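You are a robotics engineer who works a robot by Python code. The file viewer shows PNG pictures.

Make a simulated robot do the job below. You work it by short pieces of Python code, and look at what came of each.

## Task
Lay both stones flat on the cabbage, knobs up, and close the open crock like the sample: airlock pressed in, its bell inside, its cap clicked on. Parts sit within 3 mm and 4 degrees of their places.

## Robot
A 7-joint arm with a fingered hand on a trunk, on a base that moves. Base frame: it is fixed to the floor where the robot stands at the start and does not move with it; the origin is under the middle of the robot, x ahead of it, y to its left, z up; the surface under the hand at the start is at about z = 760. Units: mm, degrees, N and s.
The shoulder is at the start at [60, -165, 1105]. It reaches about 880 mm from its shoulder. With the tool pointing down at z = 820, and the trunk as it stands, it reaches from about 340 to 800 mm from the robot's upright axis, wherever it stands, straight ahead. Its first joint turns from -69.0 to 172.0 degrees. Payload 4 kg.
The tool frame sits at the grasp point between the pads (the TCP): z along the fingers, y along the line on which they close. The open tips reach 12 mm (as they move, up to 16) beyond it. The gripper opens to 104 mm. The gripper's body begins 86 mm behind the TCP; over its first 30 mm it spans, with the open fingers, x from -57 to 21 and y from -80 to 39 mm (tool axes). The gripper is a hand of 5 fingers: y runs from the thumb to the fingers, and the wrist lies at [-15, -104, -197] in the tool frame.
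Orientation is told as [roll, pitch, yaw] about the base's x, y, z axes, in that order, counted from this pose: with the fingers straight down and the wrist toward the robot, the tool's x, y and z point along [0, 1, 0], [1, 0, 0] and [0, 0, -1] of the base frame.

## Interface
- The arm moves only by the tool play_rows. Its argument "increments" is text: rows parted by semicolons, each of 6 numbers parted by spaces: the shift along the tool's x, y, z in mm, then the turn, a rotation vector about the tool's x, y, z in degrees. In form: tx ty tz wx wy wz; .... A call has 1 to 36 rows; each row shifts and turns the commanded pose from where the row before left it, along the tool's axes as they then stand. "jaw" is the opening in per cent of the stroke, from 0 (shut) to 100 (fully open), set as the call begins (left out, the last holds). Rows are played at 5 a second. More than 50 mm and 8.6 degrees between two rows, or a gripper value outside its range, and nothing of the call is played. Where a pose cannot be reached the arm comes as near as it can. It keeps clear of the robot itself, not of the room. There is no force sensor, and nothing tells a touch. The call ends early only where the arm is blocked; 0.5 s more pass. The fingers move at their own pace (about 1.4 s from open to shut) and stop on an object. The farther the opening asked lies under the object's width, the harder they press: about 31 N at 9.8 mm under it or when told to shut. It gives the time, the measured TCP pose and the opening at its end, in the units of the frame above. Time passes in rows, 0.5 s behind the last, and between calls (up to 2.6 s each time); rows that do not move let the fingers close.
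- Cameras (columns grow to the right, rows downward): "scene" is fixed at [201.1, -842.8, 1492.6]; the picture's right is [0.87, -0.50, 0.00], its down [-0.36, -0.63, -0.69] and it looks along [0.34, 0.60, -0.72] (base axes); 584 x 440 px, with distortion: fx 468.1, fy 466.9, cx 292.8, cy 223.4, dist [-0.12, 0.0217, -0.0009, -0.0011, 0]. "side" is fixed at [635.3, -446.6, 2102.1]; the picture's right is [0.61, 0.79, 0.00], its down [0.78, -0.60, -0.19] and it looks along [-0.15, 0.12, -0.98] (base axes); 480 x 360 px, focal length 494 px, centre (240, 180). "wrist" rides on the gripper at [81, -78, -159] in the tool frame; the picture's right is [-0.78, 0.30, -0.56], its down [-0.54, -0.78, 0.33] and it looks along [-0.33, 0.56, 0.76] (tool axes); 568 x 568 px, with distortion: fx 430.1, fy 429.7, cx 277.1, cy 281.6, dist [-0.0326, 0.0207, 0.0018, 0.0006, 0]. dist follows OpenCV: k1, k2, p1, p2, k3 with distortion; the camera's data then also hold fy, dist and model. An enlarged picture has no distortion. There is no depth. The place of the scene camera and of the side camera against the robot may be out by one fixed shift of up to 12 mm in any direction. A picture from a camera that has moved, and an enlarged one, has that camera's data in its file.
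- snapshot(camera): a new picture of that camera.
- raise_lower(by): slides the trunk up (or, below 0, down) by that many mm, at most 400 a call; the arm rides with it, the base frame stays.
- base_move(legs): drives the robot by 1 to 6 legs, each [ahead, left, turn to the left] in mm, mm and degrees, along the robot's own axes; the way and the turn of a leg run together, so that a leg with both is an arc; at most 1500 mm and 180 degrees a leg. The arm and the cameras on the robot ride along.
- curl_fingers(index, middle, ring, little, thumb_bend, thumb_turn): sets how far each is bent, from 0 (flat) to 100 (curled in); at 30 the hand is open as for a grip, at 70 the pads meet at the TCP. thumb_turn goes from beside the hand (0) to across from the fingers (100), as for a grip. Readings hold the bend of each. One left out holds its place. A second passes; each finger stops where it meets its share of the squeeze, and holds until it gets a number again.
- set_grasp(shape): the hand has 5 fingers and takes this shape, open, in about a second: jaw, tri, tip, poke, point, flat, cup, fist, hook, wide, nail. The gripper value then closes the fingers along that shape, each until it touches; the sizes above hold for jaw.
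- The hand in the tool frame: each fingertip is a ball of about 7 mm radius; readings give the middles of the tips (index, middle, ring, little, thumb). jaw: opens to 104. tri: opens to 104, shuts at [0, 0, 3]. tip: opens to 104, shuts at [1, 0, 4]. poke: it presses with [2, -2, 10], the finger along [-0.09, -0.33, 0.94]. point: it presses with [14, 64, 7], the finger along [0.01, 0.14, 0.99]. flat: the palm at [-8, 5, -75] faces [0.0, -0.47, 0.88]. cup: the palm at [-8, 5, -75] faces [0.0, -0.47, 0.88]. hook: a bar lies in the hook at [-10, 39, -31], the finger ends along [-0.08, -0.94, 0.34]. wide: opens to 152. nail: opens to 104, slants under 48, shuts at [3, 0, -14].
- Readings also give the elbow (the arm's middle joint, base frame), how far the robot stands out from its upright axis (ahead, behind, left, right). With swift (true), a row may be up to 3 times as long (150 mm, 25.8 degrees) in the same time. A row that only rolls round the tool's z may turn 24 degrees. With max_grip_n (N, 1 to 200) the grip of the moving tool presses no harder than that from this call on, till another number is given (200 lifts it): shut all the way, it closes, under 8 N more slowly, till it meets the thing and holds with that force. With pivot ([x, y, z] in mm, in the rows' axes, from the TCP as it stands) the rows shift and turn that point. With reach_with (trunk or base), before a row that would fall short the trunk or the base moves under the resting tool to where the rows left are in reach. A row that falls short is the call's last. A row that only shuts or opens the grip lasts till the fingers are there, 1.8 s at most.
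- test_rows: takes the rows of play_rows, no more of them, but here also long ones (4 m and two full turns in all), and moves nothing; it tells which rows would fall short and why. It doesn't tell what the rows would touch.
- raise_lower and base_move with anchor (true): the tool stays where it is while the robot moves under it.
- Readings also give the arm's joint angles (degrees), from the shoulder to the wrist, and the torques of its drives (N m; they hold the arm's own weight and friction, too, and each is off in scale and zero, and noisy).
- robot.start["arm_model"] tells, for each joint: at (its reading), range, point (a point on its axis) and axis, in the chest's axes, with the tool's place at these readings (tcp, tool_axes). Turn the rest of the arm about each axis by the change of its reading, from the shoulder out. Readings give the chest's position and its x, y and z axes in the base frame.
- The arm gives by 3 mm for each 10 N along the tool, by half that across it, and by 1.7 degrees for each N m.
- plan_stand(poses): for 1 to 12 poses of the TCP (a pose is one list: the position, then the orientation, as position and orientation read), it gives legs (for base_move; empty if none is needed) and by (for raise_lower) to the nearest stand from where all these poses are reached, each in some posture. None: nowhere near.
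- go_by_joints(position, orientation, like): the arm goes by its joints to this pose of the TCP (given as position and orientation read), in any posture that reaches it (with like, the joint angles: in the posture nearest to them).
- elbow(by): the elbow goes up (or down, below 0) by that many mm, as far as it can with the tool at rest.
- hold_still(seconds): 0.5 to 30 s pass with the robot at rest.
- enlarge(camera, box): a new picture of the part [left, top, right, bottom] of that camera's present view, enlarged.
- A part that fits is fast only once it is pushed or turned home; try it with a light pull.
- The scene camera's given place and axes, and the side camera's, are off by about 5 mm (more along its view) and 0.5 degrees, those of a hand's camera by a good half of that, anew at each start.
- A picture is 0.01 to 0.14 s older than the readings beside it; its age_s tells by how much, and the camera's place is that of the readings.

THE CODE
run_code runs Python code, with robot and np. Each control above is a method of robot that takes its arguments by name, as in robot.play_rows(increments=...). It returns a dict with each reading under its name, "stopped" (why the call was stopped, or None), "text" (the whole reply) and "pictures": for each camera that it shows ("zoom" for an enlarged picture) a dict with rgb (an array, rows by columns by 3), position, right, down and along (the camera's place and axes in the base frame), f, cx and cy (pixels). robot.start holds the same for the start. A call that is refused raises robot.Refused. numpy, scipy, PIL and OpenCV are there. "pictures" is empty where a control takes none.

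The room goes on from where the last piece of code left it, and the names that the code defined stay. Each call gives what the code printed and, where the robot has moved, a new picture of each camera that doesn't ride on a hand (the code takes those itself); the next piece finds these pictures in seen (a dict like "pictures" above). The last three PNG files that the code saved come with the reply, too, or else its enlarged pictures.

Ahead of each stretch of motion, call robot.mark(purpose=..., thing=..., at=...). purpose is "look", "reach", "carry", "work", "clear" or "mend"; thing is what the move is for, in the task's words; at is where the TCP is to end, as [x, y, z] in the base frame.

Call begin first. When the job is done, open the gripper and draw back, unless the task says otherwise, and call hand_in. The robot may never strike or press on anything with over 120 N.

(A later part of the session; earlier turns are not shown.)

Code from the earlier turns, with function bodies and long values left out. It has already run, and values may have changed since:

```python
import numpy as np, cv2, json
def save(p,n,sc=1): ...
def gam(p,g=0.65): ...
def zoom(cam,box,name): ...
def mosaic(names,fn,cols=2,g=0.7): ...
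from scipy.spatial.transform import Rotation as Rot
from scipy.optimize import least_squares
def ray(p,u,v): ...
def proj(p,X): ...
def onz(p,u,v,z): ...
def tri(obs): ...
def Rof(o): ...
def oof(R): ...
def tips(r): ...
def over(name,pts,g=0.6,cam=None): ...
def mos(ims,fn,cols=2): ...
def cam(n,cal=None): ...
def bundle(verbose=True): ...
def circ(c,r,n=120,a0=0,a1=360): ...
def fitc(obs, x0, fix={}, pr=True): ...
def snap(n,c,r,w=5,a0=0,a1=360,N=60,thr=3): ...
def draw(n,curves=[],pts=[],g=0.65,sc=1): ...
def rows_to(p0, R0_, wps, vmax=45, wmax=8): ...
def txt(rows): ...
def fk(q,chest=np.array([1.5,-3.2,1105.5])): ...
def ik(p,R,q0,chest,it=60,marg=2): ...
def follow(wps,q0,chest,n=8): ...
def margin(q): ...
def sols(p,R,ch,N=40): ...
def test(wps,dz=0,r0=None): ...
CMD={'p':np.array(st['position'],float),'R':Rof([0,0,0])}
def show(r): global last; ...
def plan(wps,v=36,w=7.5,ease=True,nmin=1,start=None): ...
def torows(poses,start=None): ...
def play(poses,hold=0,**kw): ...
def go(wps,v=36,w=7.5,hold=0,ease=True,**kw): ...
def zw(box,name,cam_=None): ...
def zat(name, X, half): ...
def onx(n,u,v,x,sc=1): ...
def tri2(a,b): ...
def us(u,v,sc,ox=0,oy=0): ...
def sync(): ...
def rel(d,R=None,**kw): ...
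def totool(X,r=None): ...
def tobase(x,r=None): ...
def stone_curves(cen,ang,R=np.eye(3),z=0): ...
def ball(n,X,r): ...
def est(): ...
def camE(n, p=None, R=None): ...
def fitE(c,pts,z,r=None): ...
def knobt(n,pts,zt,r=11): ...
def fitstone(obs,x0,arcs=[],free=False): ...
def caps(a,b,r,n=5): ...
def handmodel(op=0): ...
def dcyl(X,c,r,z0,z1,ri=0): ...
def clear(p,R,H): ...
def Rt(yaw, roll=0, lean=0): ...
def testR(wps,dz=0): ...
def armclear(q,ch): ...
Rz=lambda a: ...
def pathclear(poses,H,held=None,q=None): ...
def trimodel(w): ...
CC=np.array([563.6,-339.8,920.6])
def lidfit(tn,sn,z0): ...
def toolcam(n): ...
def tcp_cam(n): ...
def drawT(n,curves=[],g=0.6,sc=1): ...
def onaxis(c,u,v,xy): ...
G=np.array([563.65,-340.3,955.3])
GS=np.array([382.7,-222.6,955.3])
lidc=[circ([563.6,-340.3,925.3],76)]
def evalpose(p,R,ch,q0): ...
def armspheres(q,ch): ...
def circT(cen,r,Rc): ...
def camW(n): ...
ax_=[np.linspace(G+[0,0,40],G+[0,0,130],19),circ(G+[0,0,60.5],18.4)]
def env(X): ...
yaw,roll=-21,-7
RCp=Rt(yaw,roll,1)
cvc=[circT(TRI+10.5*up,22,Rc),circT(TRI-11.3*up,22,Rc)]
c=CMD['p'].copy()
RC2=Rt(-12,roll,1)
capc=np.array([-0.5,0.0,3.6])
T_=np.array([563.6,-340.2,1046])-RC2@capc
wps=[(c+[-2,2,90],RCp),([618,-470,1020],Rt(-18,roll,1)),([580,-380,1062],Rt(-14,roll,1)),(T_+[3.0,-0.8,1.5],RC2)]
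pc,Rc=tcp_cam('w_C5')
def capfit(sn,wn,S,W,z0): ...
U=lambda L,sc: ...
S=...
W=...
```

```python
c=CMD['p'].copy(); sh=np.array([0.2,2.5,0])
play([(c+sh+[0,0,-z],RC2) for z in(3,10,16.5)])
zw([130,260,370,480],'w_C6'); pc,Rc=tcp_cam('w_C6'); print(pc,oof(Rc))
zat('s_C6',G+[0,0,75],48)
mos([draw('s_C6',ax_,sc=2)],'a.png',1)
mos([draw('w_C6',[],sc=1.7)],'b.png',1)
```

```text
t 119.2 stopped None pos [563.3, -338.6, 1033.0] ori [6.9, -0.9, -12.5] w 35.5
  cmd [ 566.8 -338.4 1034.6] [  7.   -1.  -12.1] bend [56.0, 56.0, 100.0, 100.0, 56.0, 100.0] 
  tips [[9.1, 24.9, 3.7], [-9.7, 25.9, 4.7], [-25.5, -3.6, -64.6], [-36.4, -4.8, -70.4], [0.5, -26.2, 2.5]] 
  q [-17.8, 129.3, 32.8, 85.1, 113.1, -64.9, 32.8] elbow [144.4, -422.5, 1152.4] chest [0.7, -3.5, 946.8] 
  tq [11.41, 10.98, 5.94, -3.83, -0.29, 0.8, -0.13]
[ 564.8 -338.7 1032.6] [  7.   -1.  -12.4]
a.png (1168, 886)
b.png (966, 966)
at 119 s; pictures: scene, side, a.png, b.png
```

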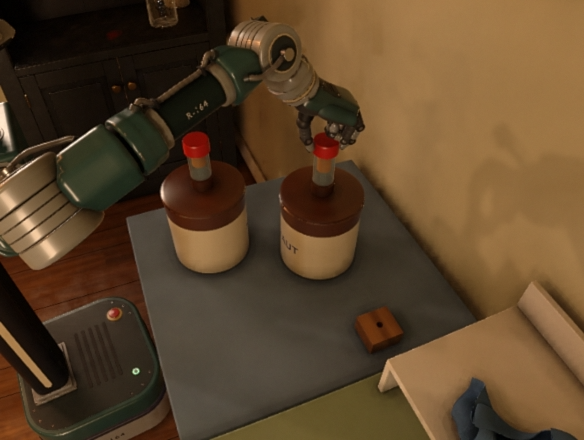

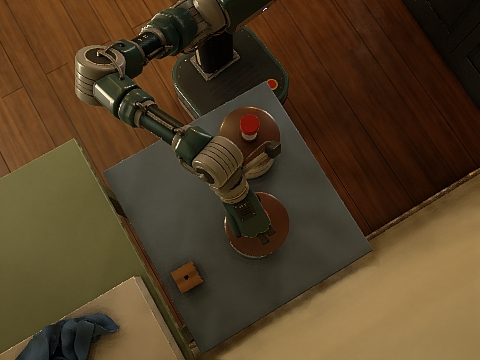

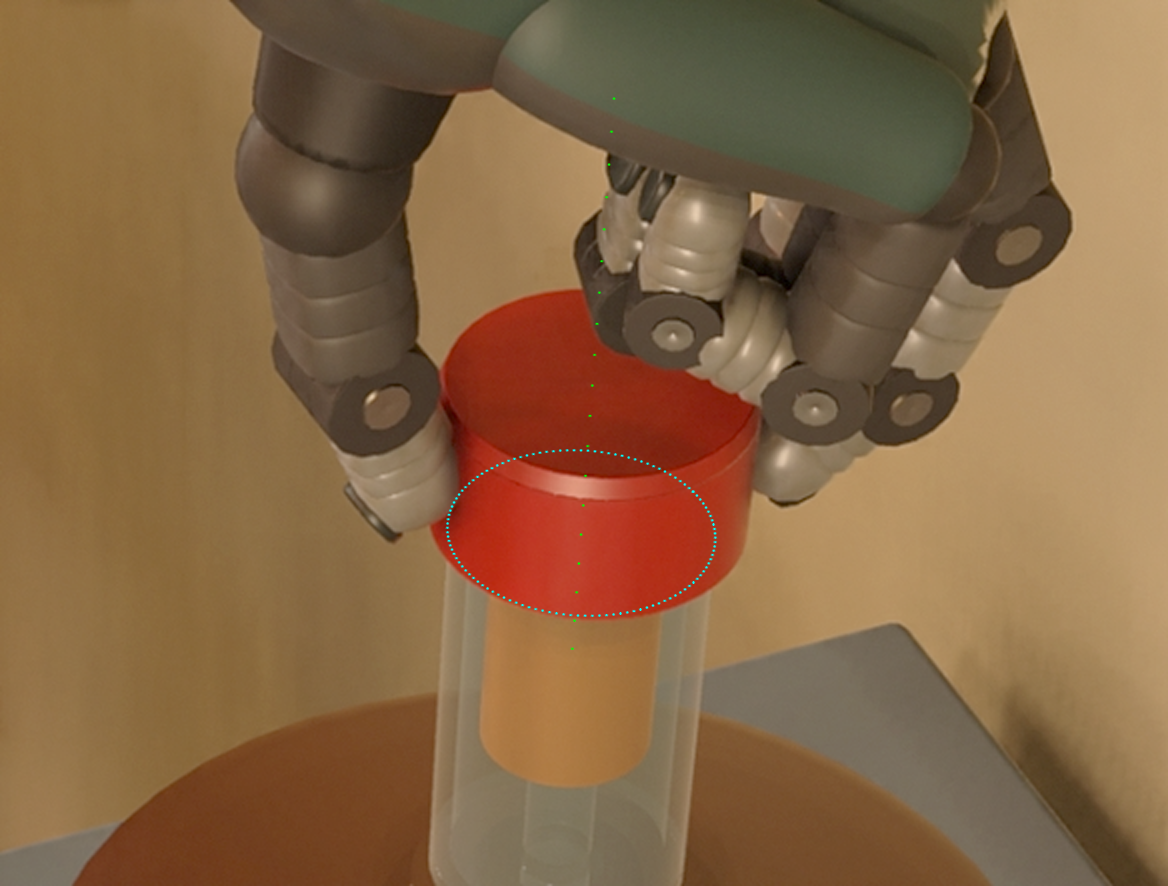

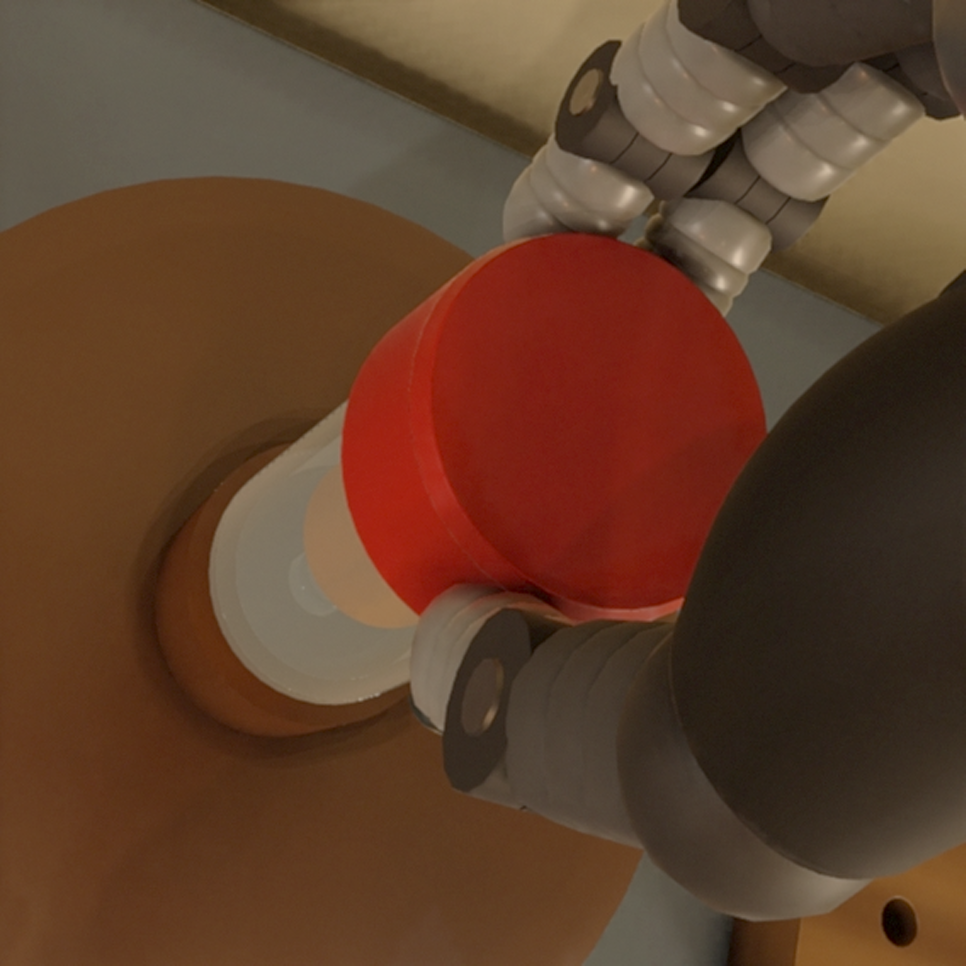

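```python
S={'top':U([(575,289),(485,315),(443,375),(485,443),(600,477),(710,453),(755,405)],2),'ch':U([(485,463),(600,499),(710,475)],2),'bot':U([(432,535),(485,594),(592,620),(700,597),(746,545)],2),
   'side':U([(444,590),(430,850),(708,610),(686,860)],2)}
W['lb']=U([(209,572),(226,508),(240,660),(335,704)],1.7); W['side']=U([(270,465),(340,406),(405,683)],1.7)
x=capfit('s_C6','w_C6',S,W,1041)
# the sample's cap, by the same edges
sc_=fitc({'s_K8s':[us(u,v,1.6,934) for u,v in[(1259,175),(1300,116),(1390,96),(1470,115),(1503,160),(1460,218),(1360,241),(1285,222)]]},[382.7,-222.6,1031,20.7],{3:20.7,0:382.7})
```

```text
camshift [-0.7 -2.5  0.4] cap [ 564.3 -341.2 1041.3] tilt [ 0.7 -0.2] lock [ 563.7 -340.3] dims [20.8 22.   2.4 23. ] rms 0.18
[ 382.7 -224.5 1032.5   20.7] rms 0.41 8
at 119 s; pictures: none, as the robot has not moved
```

```python
robot.mark(purpose='work',thing='cap',at=[563.7,-338.3,1023])
c=CMD['p'].copy(); sh=np.array([-0.5,0.8,0])
play([(c+sh+[0,0,-z],RC2) for z in(1,4,7,10,13,16)],hold=1)
zw([130,260,370,480],'w_C7'); pc,Rc=tcp_cam('w_C7'); print(pc,oof(Rc))
zat('s_C7',G+[0,0,50],48); zat('s_C7s',GS+[0,0,50],48)
def capcv(g): return [circ([g[0],g[1],1031.3],20.8),circ([g[0],g[1],1008.3],22,60,150,330),circ([g[0],g[1],955.8],18.4,60,150,330)]
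mos([draw('s_C7',capcv(G),sc=1.6),draw('s_C7s',capcv(GS),sc=1.6)],'a.png',2)
mos([drawT('w_C6',sc=1.3),drawT('w_C7',sc=1.3)],'b.png',2)
```

```text
t 120.7 stopped None pos [563.4, -337.3, 1023.4] ori [7.0, -1.5, -12.5] w 35.7
  cmd [ 566.3 -337.6 1018.6] [  7.   -1.  -12.1] bend [56.0, 56.0, 100.0, 100.0, 58.0, 100.0] 
  tips [[9.1, 24.9, 3.7], [-9.7, 25.9, 4.7], [-25.5, -3.6, -64.6], [-36.4, -4.8, -70.4], [-1.4, -24.7, 3.2]] 
  q [-17.6, 128.3, 32.0, 87.4, 111.6, -63.3, 34.2] elbow [142.3, -422.6, 1150.3] chest [0.3, -2.5, 946.1] 
  tq [5.17, 9.36, 2.68, -1.22, 0.4, -0.47, -0.26]
[ 563.7 -338.6 1023. ] [  7.   -1.5 -12.5]
a.png (934, 709)
b.png (738, 738)
at 121 s; pictures: scene, side, a.png, b.png
```

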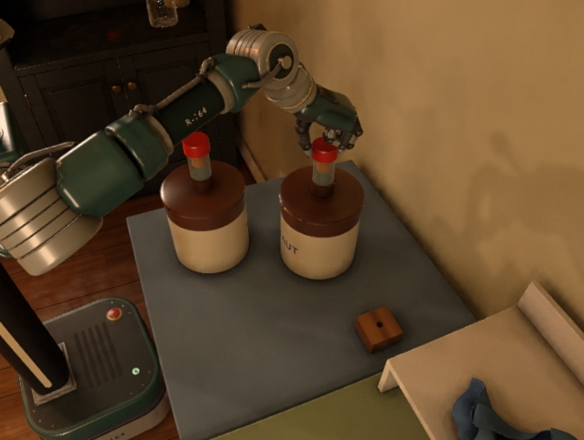

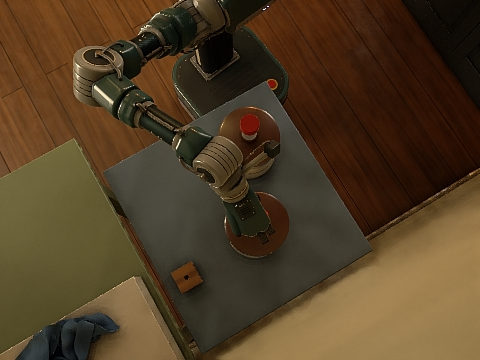

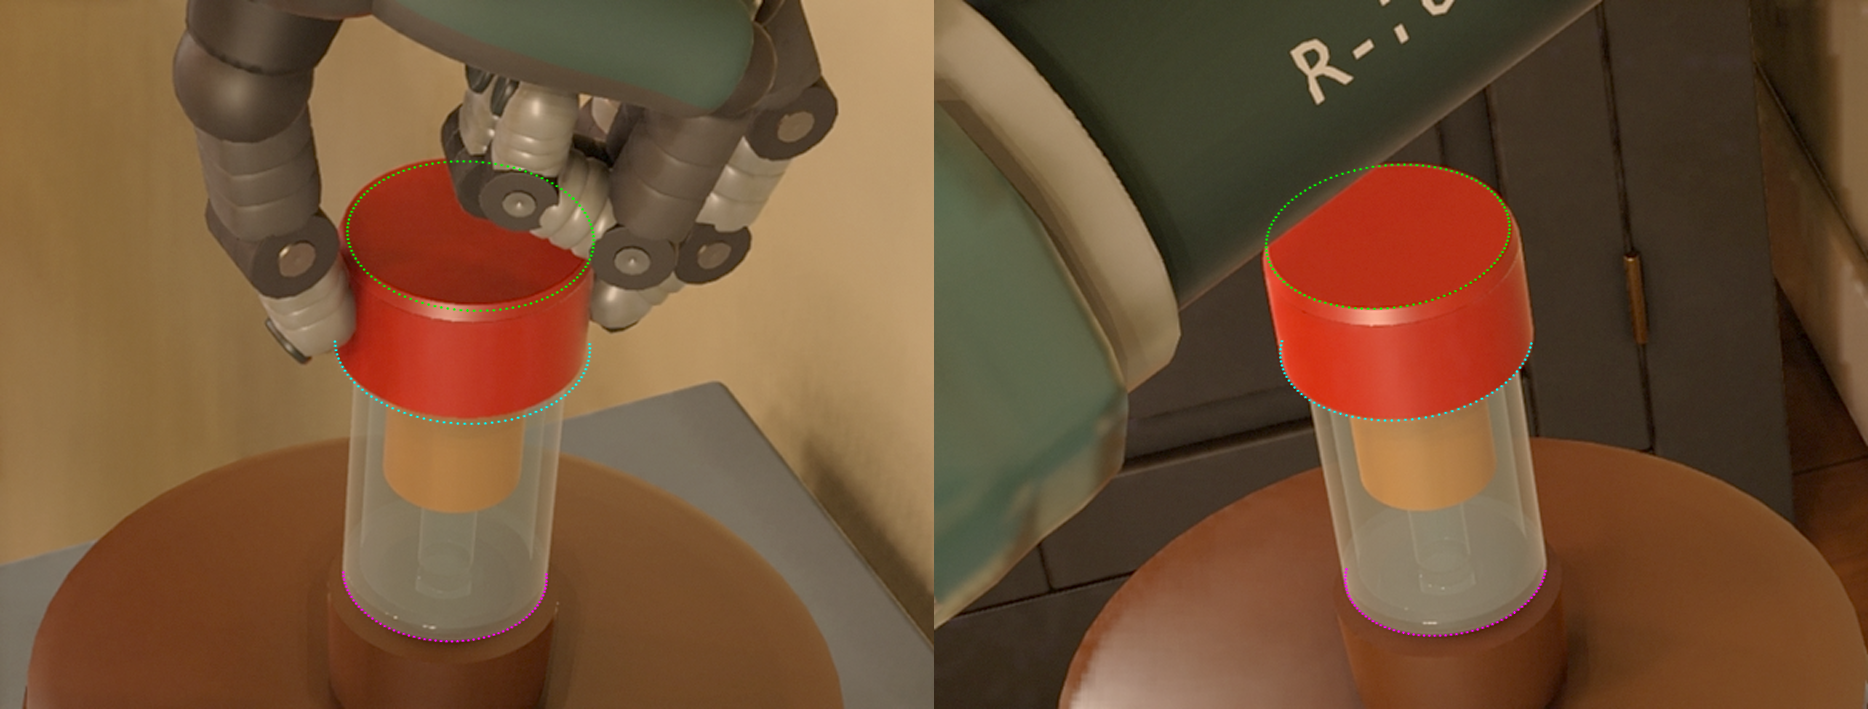

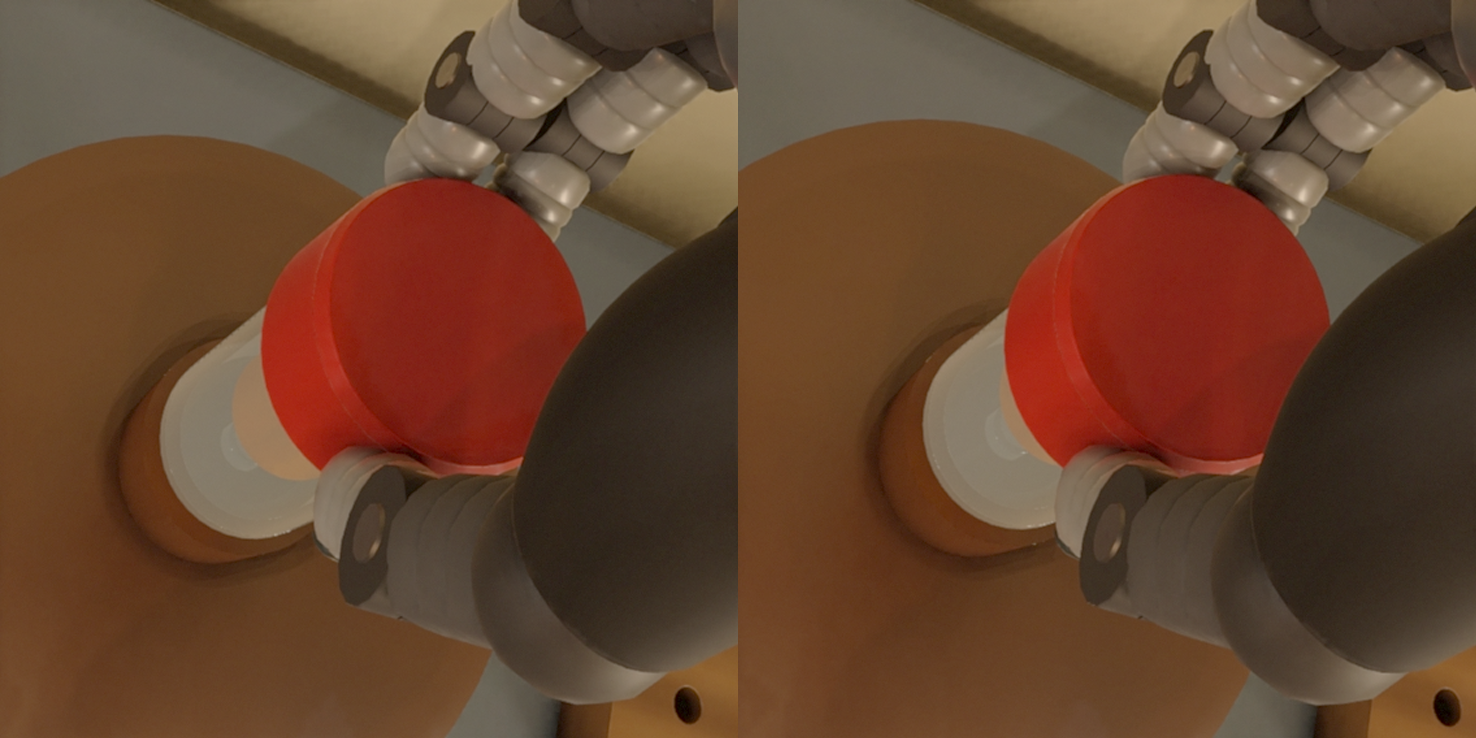

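```python
c=CMD['p'].copy()
play([(c+[0,0,-z],RC2) for z in(2,4,6)],hold=1)
zw([130,260,370,480],'w_C8'); pc,Rc=tcp_cam('w_C8'); print(pc,oof(Rc))
zat('s_C8',G+[0,0,50],48)
mos([draw('s_C7',capcv(G),sc=1.6),draw('s_C8',capcv(G),sc=1.6)],'a.png',2)
mos([drawT('w_C7',sc=1.3),drawT('w_C8',sc=1.3)],'b.png',2)
```

```text
t 121.6 stopped None pos [562.7, -336.7, 1021.3] ori [7.1, -1.7, -12.7] w 35.8
  cmd [ 566.3 -337.6 1012.6] [  7.   -1.  -12.1] bend [56.0, 56.0, 100.0, 100.0, 57.0, 100.0] 
  tips [[8.1, 25.8, 4.1], [-9.7, 25.9, 4.7], [-25.5, -3.6, -64.6], [-36.4, -4.8, -70.4], [-1.4, -24.7, 3.2]] 
  q [-17.7, 128.3, 31.9, 87.6, 111.3, -62.8, 34.6] elbow [145.4, -423.8, 1152.9] chest [-0.3, -3.7, 946.1] 
  tq [2.07, 9.26, 1.61, 1.07, 1.13, -0.84, -0.22]
[ 562.9 -338.5 1021.6] [  7.   -1.8 -12.6]
a.png (934, 709)
b.png (738, 738)
at 122 s; pictures: scene, side, a.png, b.png
```

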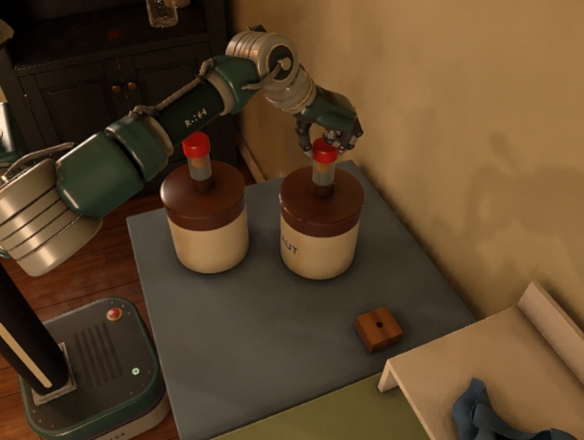

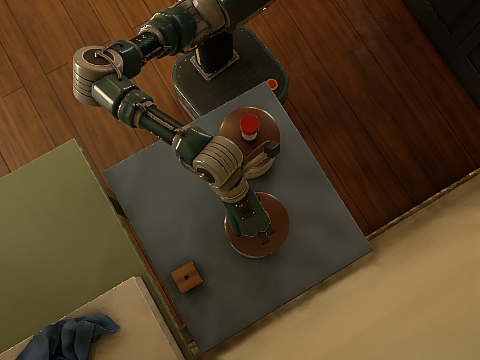

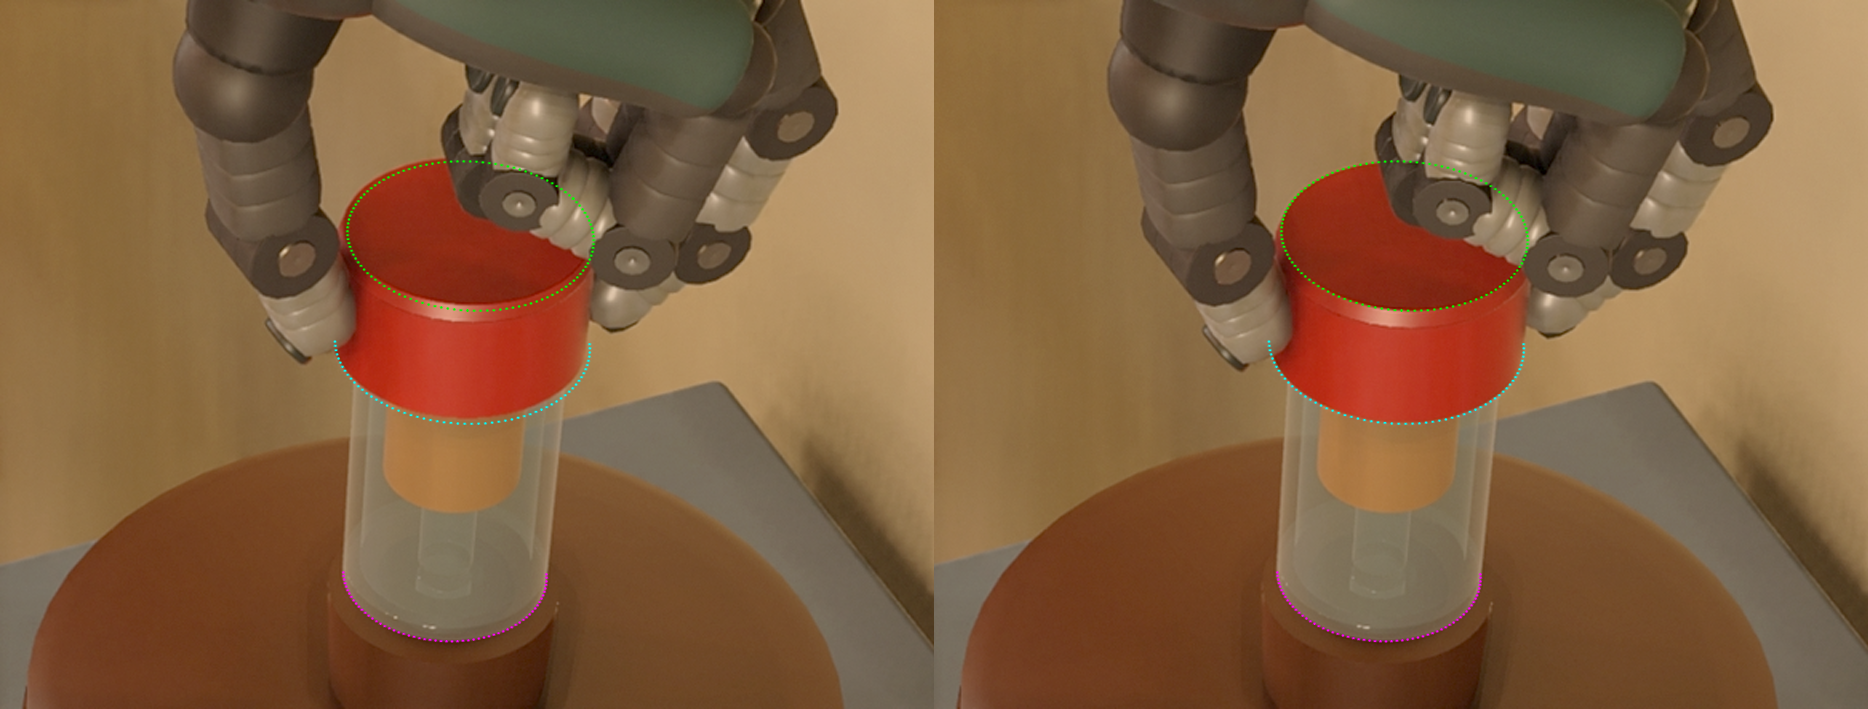

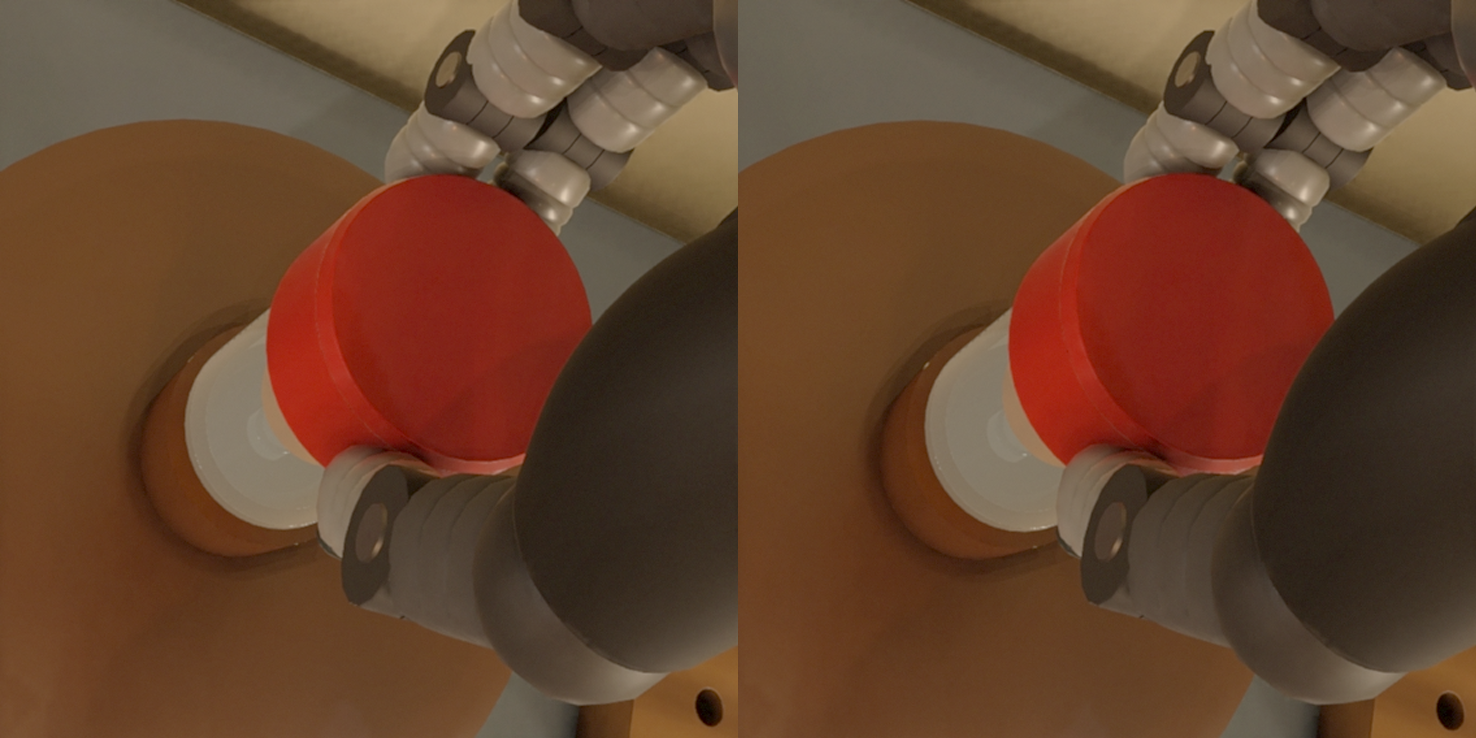

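```python
c=CMD['p'].copy()
play([(c+[0,0,z],RC2) for z in(5,10,14,17)])
zat('s_C9',G+[0,0,50],48); zw([130,260,370,480],'w_C9'); pc,Rc=tcp_cam('w_C9'); print(pc,oof(Rc))
mos([draw('s_C8',capcv(G)+lidc,sc=1.6),draw('s_C9',capcv(G)+lidc,sc=1.6)],'a.png',2)
```

```text
t 122.9 stopped None pos [562.3, -336.7, 1026.3] ori [6.8, -0.9, -12.5] w 35.6
  cmd [ 566.3 -337.6 1029.6] [  7.   -1.  -12.1] bend [56.0, 56.0, 100.0, 100.0, 56.0, 100.0] 
  tips [[8.1, 25.8, 4.1], [-9.7, 25.9, 4.7], [-25.5, -3.6, -64.6], [-36.4, -4.8, -70.4], [-0.1, -25.3, 3.3]] 
  q [-17.6, 128.9, 32.4, 86.6, 112.5, -64.3, 33.8] elbow [141.9, -422.1, 1152.5] chest [2.7, -3.2, 946.4] 
  tq [14.34, 11.83, 8.03, -5.6, -0.36, 1.39, -0.07]
[ 562.4 -336.1 1026.6] [  6.8  -0.9 -12.4]
a.png (934, 709)
at 123 s; pictures: scene, side, a.png
```

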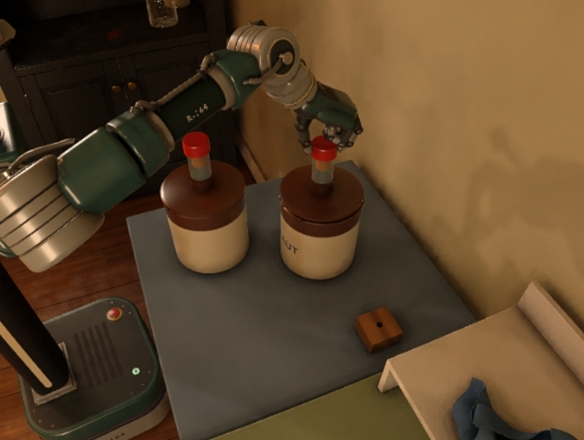

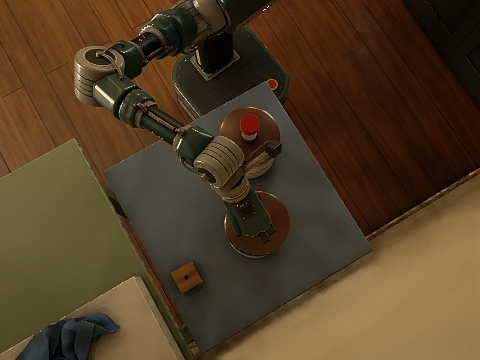

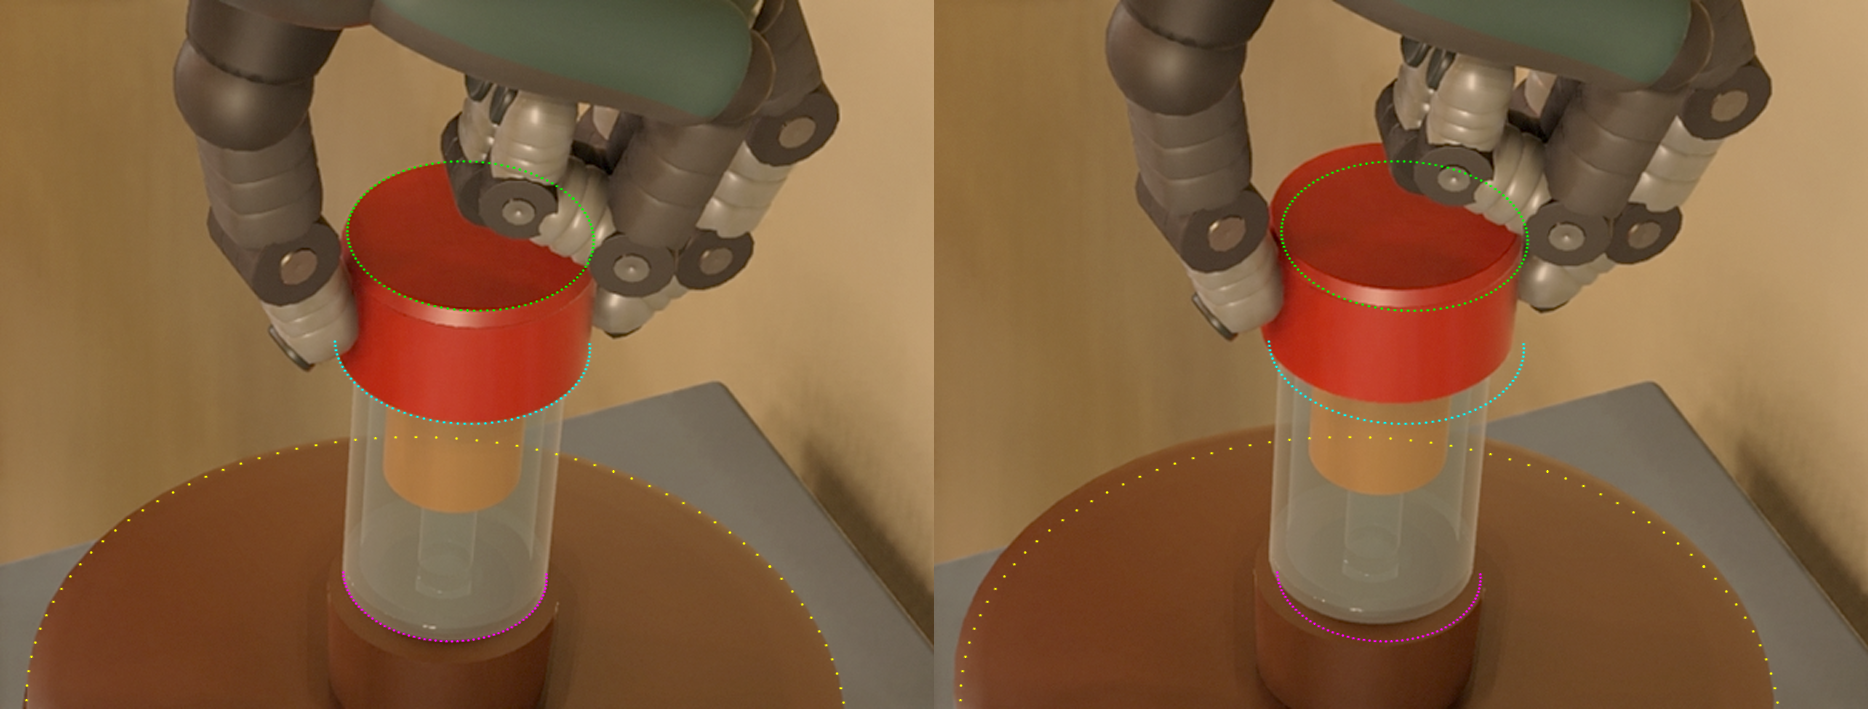

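```python
c=CMD['p'].copy(); sh=np.array([0.9,-1.1,0])
play([(c+sh+[0,0,-z],RC2) for z in(0.5,4,8,11,13)])
zat('s_C10',G+[0,0,50],48); zat('t_C10',CC+[0,0,20],45); zat('s_C10l',CC+[0,0,10],60)
f=lidfit('t_C10','s_C10l',925)
mos([draw('s_C10',capcv(G)+lidc,sc=1.6),draw('s_C10l',lidc,sc=1.6)],'a.png',2)
```

```text
t 124.3 stopped None pos [564.1, -338.1, 1021.4] ori [7.0, -1.3, -12.5] w 36.1
  cmd [ 567.2 -338.7 1016.6] [  7.   -1.  -12.1] bend [56.0, 56.0, 100.0, 100.0, 56.0, 100.0] 
  tips [[8.1, 25.8, 4.1], [-8.5, 24.5, 3.3], [-25.5, -3.6, -64.6], [-36.4, -4.8, -70.4], [-0.1, -25.3, 3.3]] 
  q [-18.1, 128.4, 32.2, 86.8, 111.8, -63.2, 33.9] elbow [144.7, -424.2, 1151.3] chest [-0.2, -3.8, 946.7] 
  tq [6.6, 9.19, 3.4, -2.57, -0.02, 0.21, -0.26]
[ 564.1 -340.1  925.9   76. ] rms 0.52 92
a.png (934, 709)
at 124 s; pictures: scene, side, a.png
```

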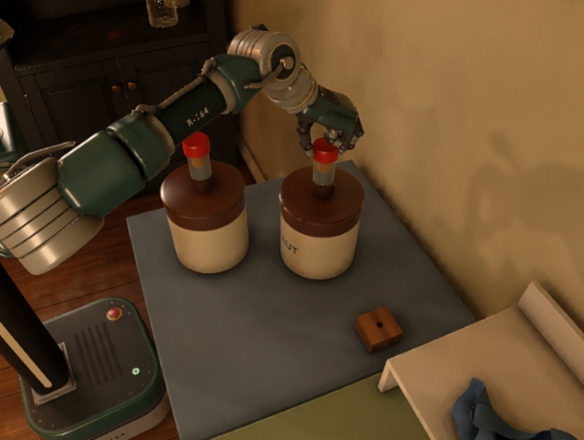

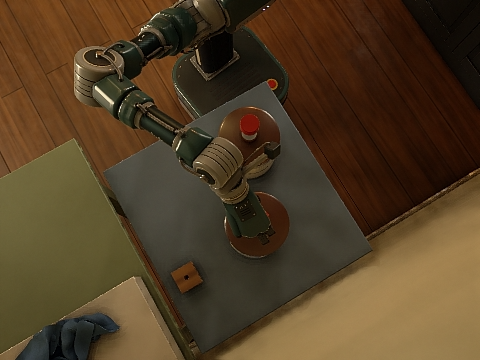

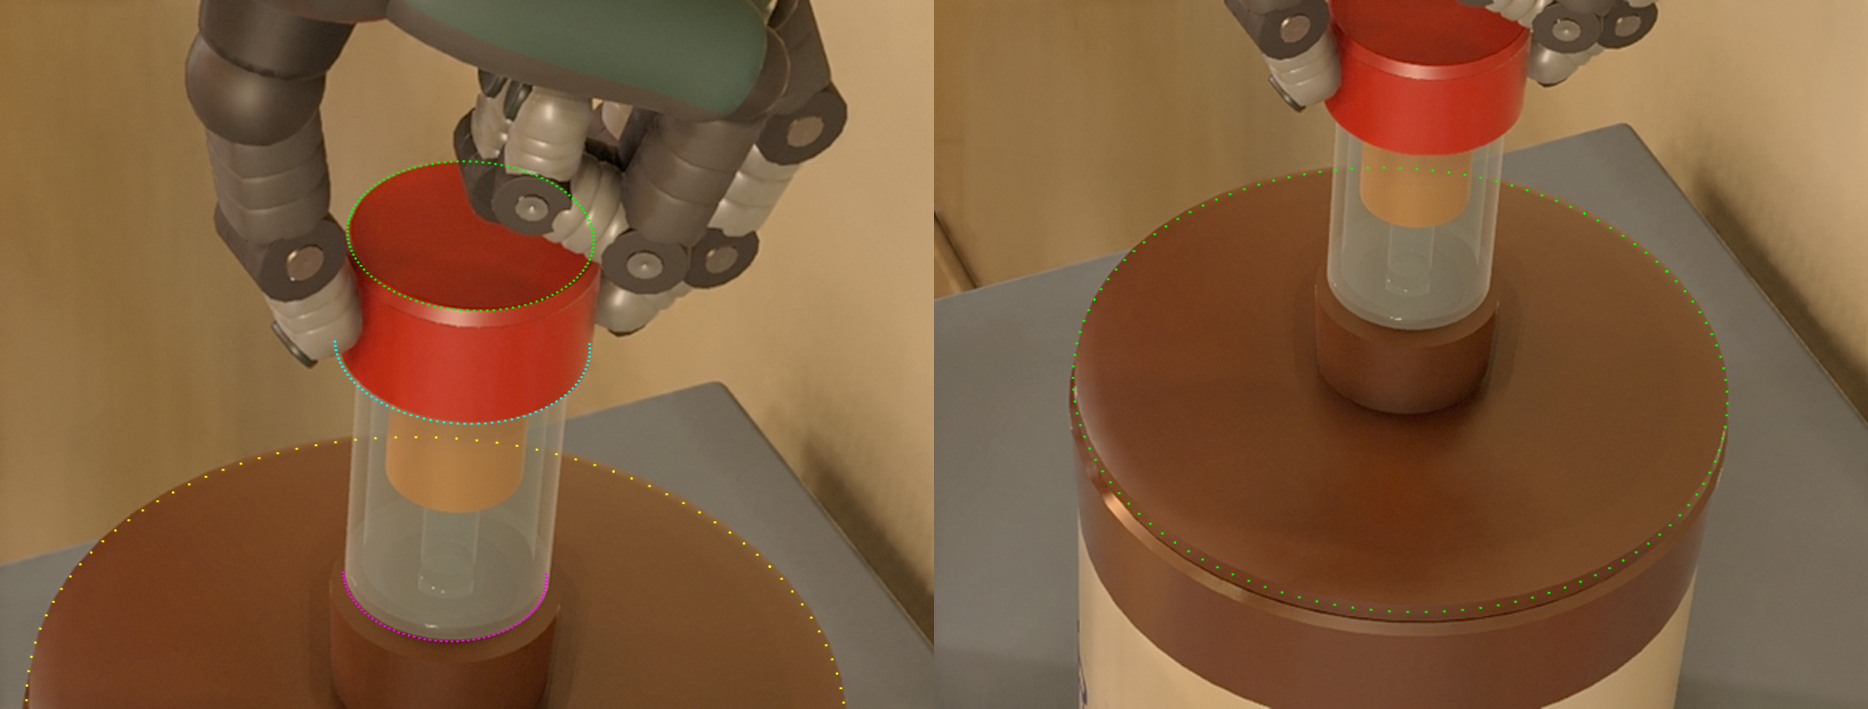

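```python
robot.mark(purpose='clear',thing='cap',at=[505,-245,1145])
rel([0,0,6])
play([],hold=2,jaw=62)
c=CMD['p'].copy()
wps=[(c+[0,0,45],RC2),([545,-310,1115],Rt(-10,-3,0)),([508,-245,1147],Rof([0,0,-5]))]
pathclear(plan(wps,v=25),trimodel(64))
go([wps[0]],v=22,ease=False)
go(wps[1:],v=32,jaw=100)
zat('s_F',G+[0,0,0],70); zat('s_Fs',GS+[0,0,0],70); zat('t_F',CC+[0,0,40],45); zat('s_F2',G+[0,0,50],48); zat('s_F2s',GS+[0,0,50],48)
f=lidfit('t_F','s_F',925)
mos([draw('s_Fs',sc=1.6),draw('s_F',sc=1.6)],'a.png',2)
mos([draw('s_F2s',capcv(GS),sc=1.6),draw('s_F2',capcv(G),sc=1.6)],'b.png',2)
mos([draw('t_F',[circ([CC[0],CC[1],925.5],76),circ([CC[0],CC[1],1029],22)],sc=1.8)],'c.png',1)
```

```text
t 125.0 stopped None pos [563.9, -338.5, 1022.5] ori [7.2, -0.8, -12.4] w 35.4
  cmd [ 567.2 -338.7 1022.6] [  7.   -1.  -12.1] bend [56.0, 56.0, 100.0, 100.0, 56.0, 100.0] 
  tips [[8.1, 25.8, 4.1], [-8.5, 24.5, 3.3], [-25.5, -3.6, -64.6], [-36.4, -4.8, -70.4], [-0.1, -25.3, 3.3]] 
  q [-18.2, 128.5, 32.4, 86.2, 112.5, -63.8, 33.3] elbow [146.3, -424.4, 1148.8] chest [1.2, -2.4, 947.1] 
  tq [9.85, 10.1, 5.08, -4.22, -0.46, 0.8, -0.17]
t 126.7 stopped None pos [565.4, -340.3, 1021.6] ori [7.2, -0.8, -12.4] w 64.0
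  cmd [ 567.2 -338.7 1022.6] [  7.   -1.  -12.1] bend [45.0, 46.0, 95.0, 97.0, 45.0, 100.0] 
  tips [[10.2, 39.4, 4.0], [-8.8, 39.1, 4.5], [-24.7, -7.5, -54.7], [-36.8, -9.5, -62.4], [-1.1, -40.7, 2.9]] 
  q [-18.2, 128.5, 32.3, 86.4, 112.4, -63.7, 33.4] elbow [144.5, -425.5, 1150.9] chest [1.7, -2.7, 947.2] 
  tq [11.02, 10.58, 5.91, -4.02, -0.27, 0.77, -0.15]
{'hand lock': 10.2} q [-12. 142.  41.  80. 122. -79.  29.] elbow [ 133. -365. 1213.]
t 127.8 stopped None pos [563.8, -338.2, 1064.5] ori [7.2, -0.8, -12.4] w 64.0
  cmd [ 567.2 -338.7 1067.6] [  7.   -1.  -12.1] bend [45.0, 46.0, 95.0, 96.0, 45.0, 100.0] 
  tips [[10.2, 39.4, 4.0], [-8.8, 39.1, 4.5], [-24.7, -7.5, -54.7], [-36.8, -9.5, -62.4], [-1.1, -40.7, 2.9]] 
  q [-18.3, 131.8, 35.0, 79.5, 116.2, -68.5, 29.9] elbow [151.9, -409.5, 1164.8] chest [1.7, -2.6, 947.2] 
  tq [10.66, 10.01, 5.46, -3.96, -0.31, 0.88, -0.12]
t 129.3 stopped None pos [504.8, -244.3, 1144.8] ori [-0.1, 0.3, -5.2] w 99.5
  cmd [ 508. -245. 1147.] [ 0.  0. -5.] bend [31.0, 30.0, 95.0, 96.0, 17.0, 97.0] 
  tips [[8.4, 56.7, 3.2], [-7.4, 58.3, 3.7], [-24.7, -7.5, -54.7], [-36.8, -9.5, -62.4], [-0.1, -59.8, 1.8]] 
  q [-14.7, 139.8, 47.1, 80.3, 118.1, -82.8, 31.1] elbow [142.7, -371.7, 1201.3] chest [1.5, -2.7, 944.9] 
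  tq [9.25, 7.19, 4.28, -4.85, -0.3, 0.62, -0.19]
[ 564.  -340.   925.8   76. ] rms 0.65 88
a.png (934, 709)
b.png (934, 709)
c.png (864, 648)
at 129 s; pictures: scene, side, a.png, b.png, c.png
```

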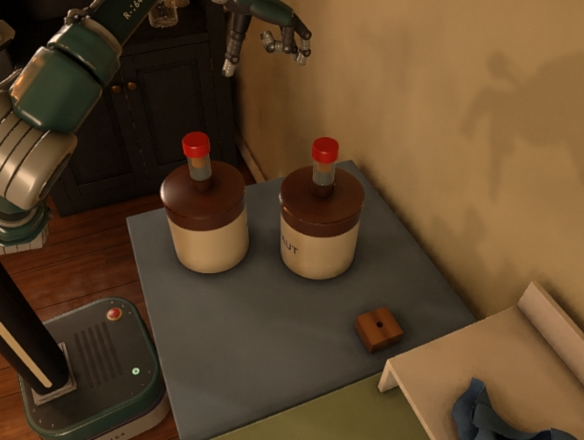

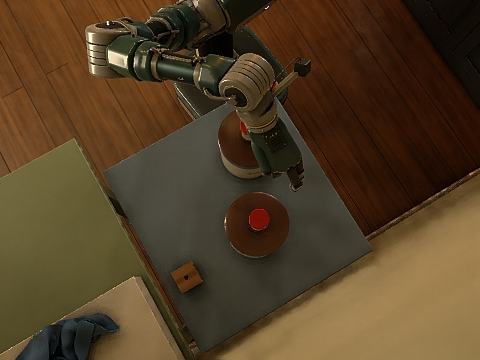

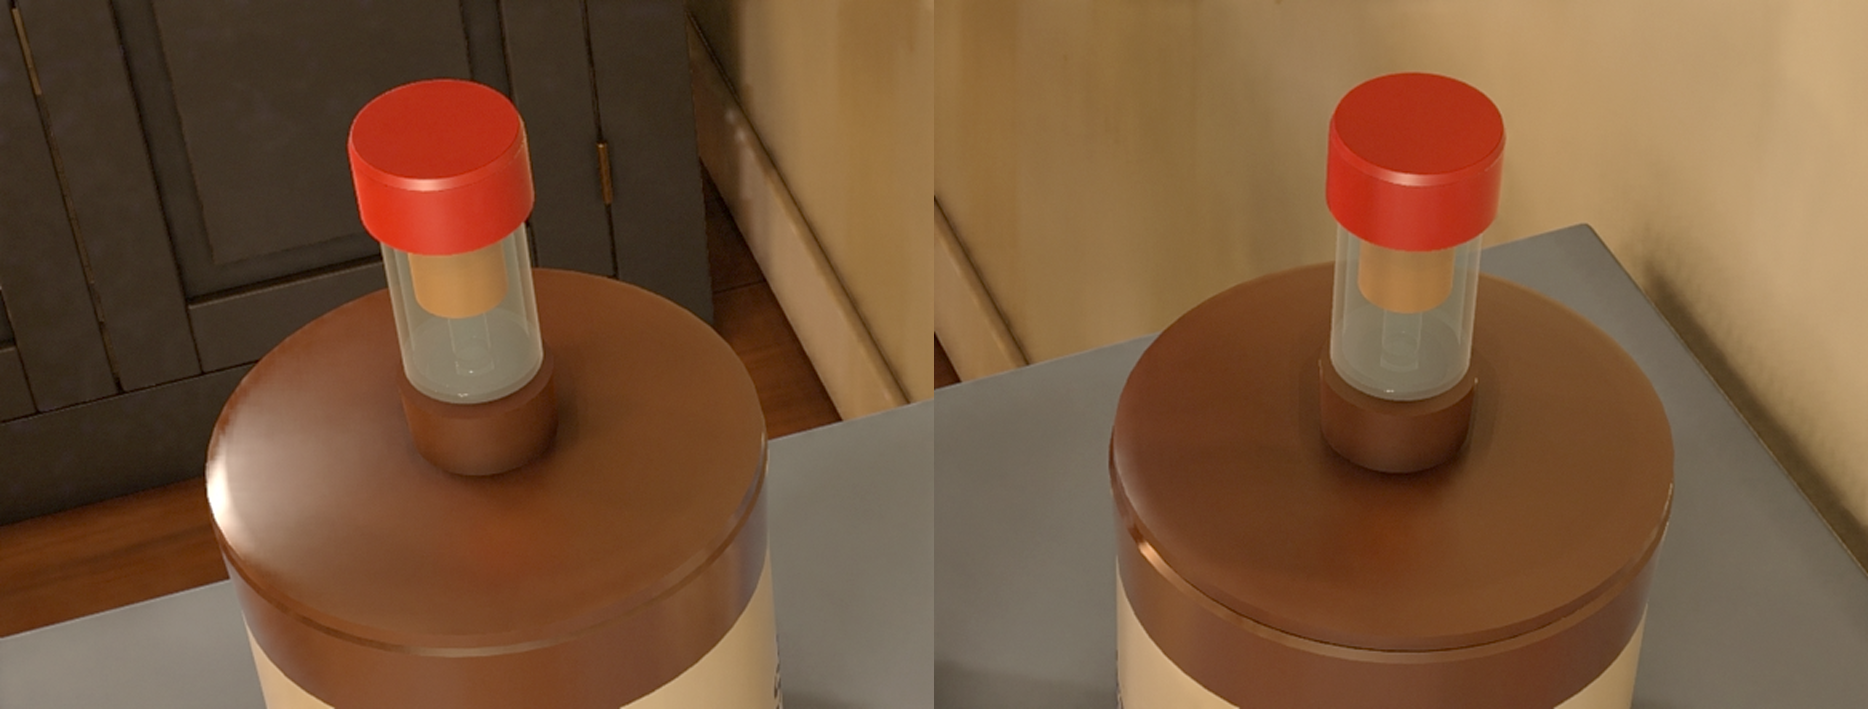

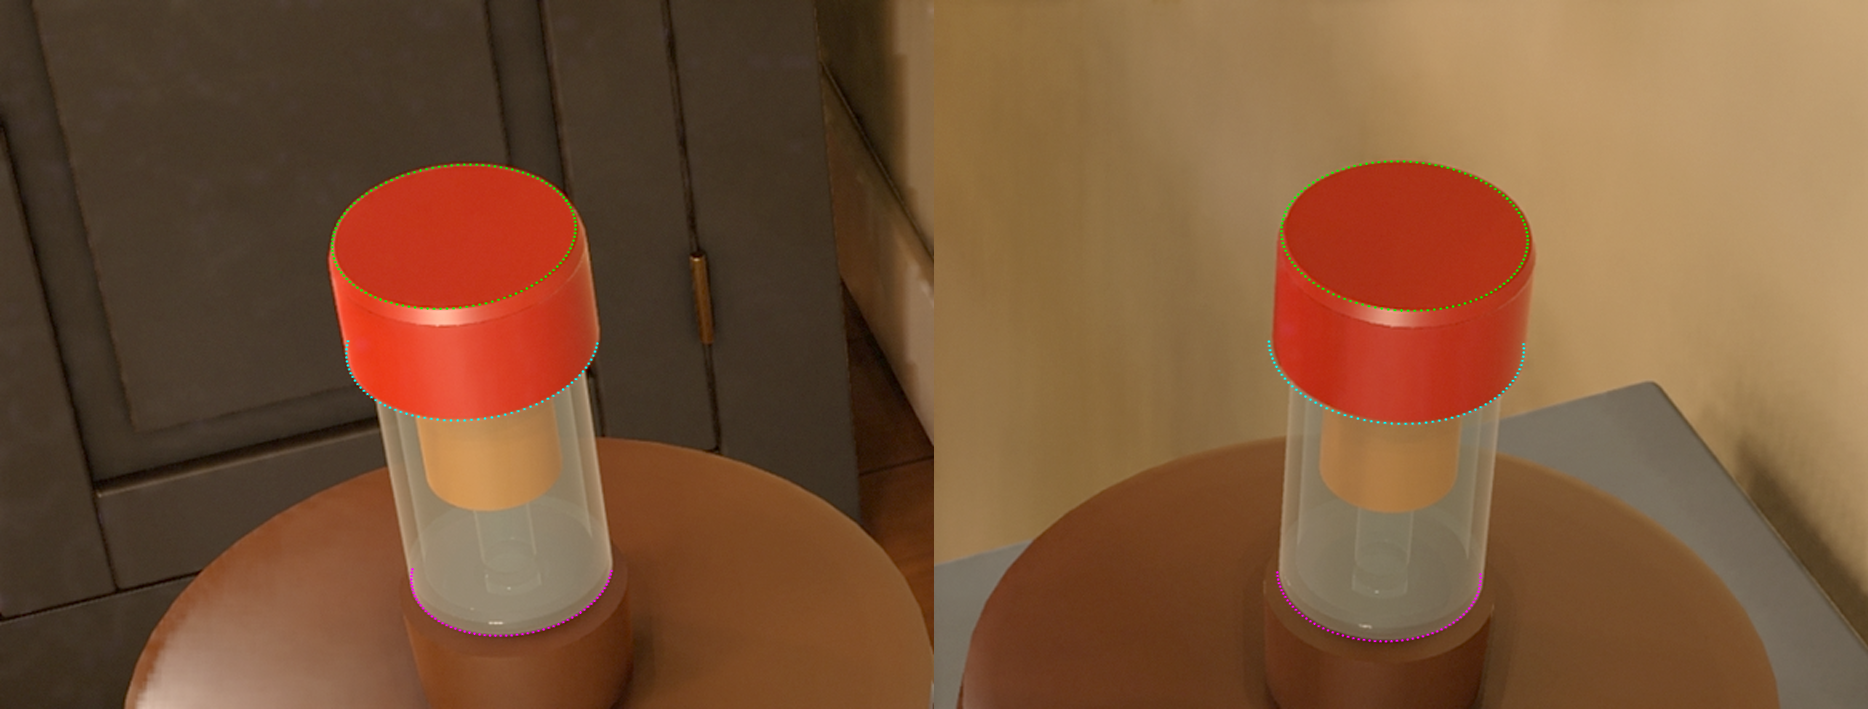

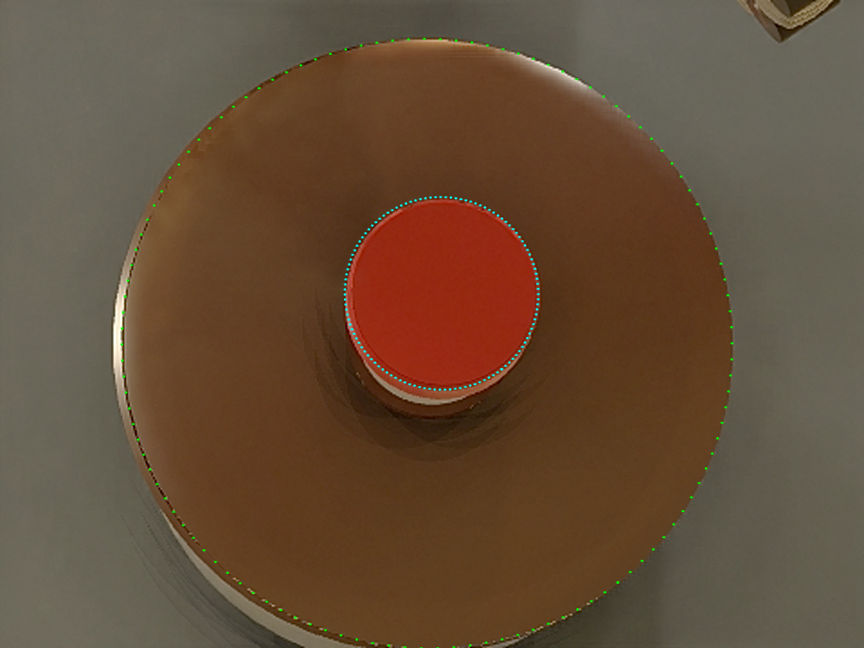

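Request:
hand_in()

```text
Handed in.
```

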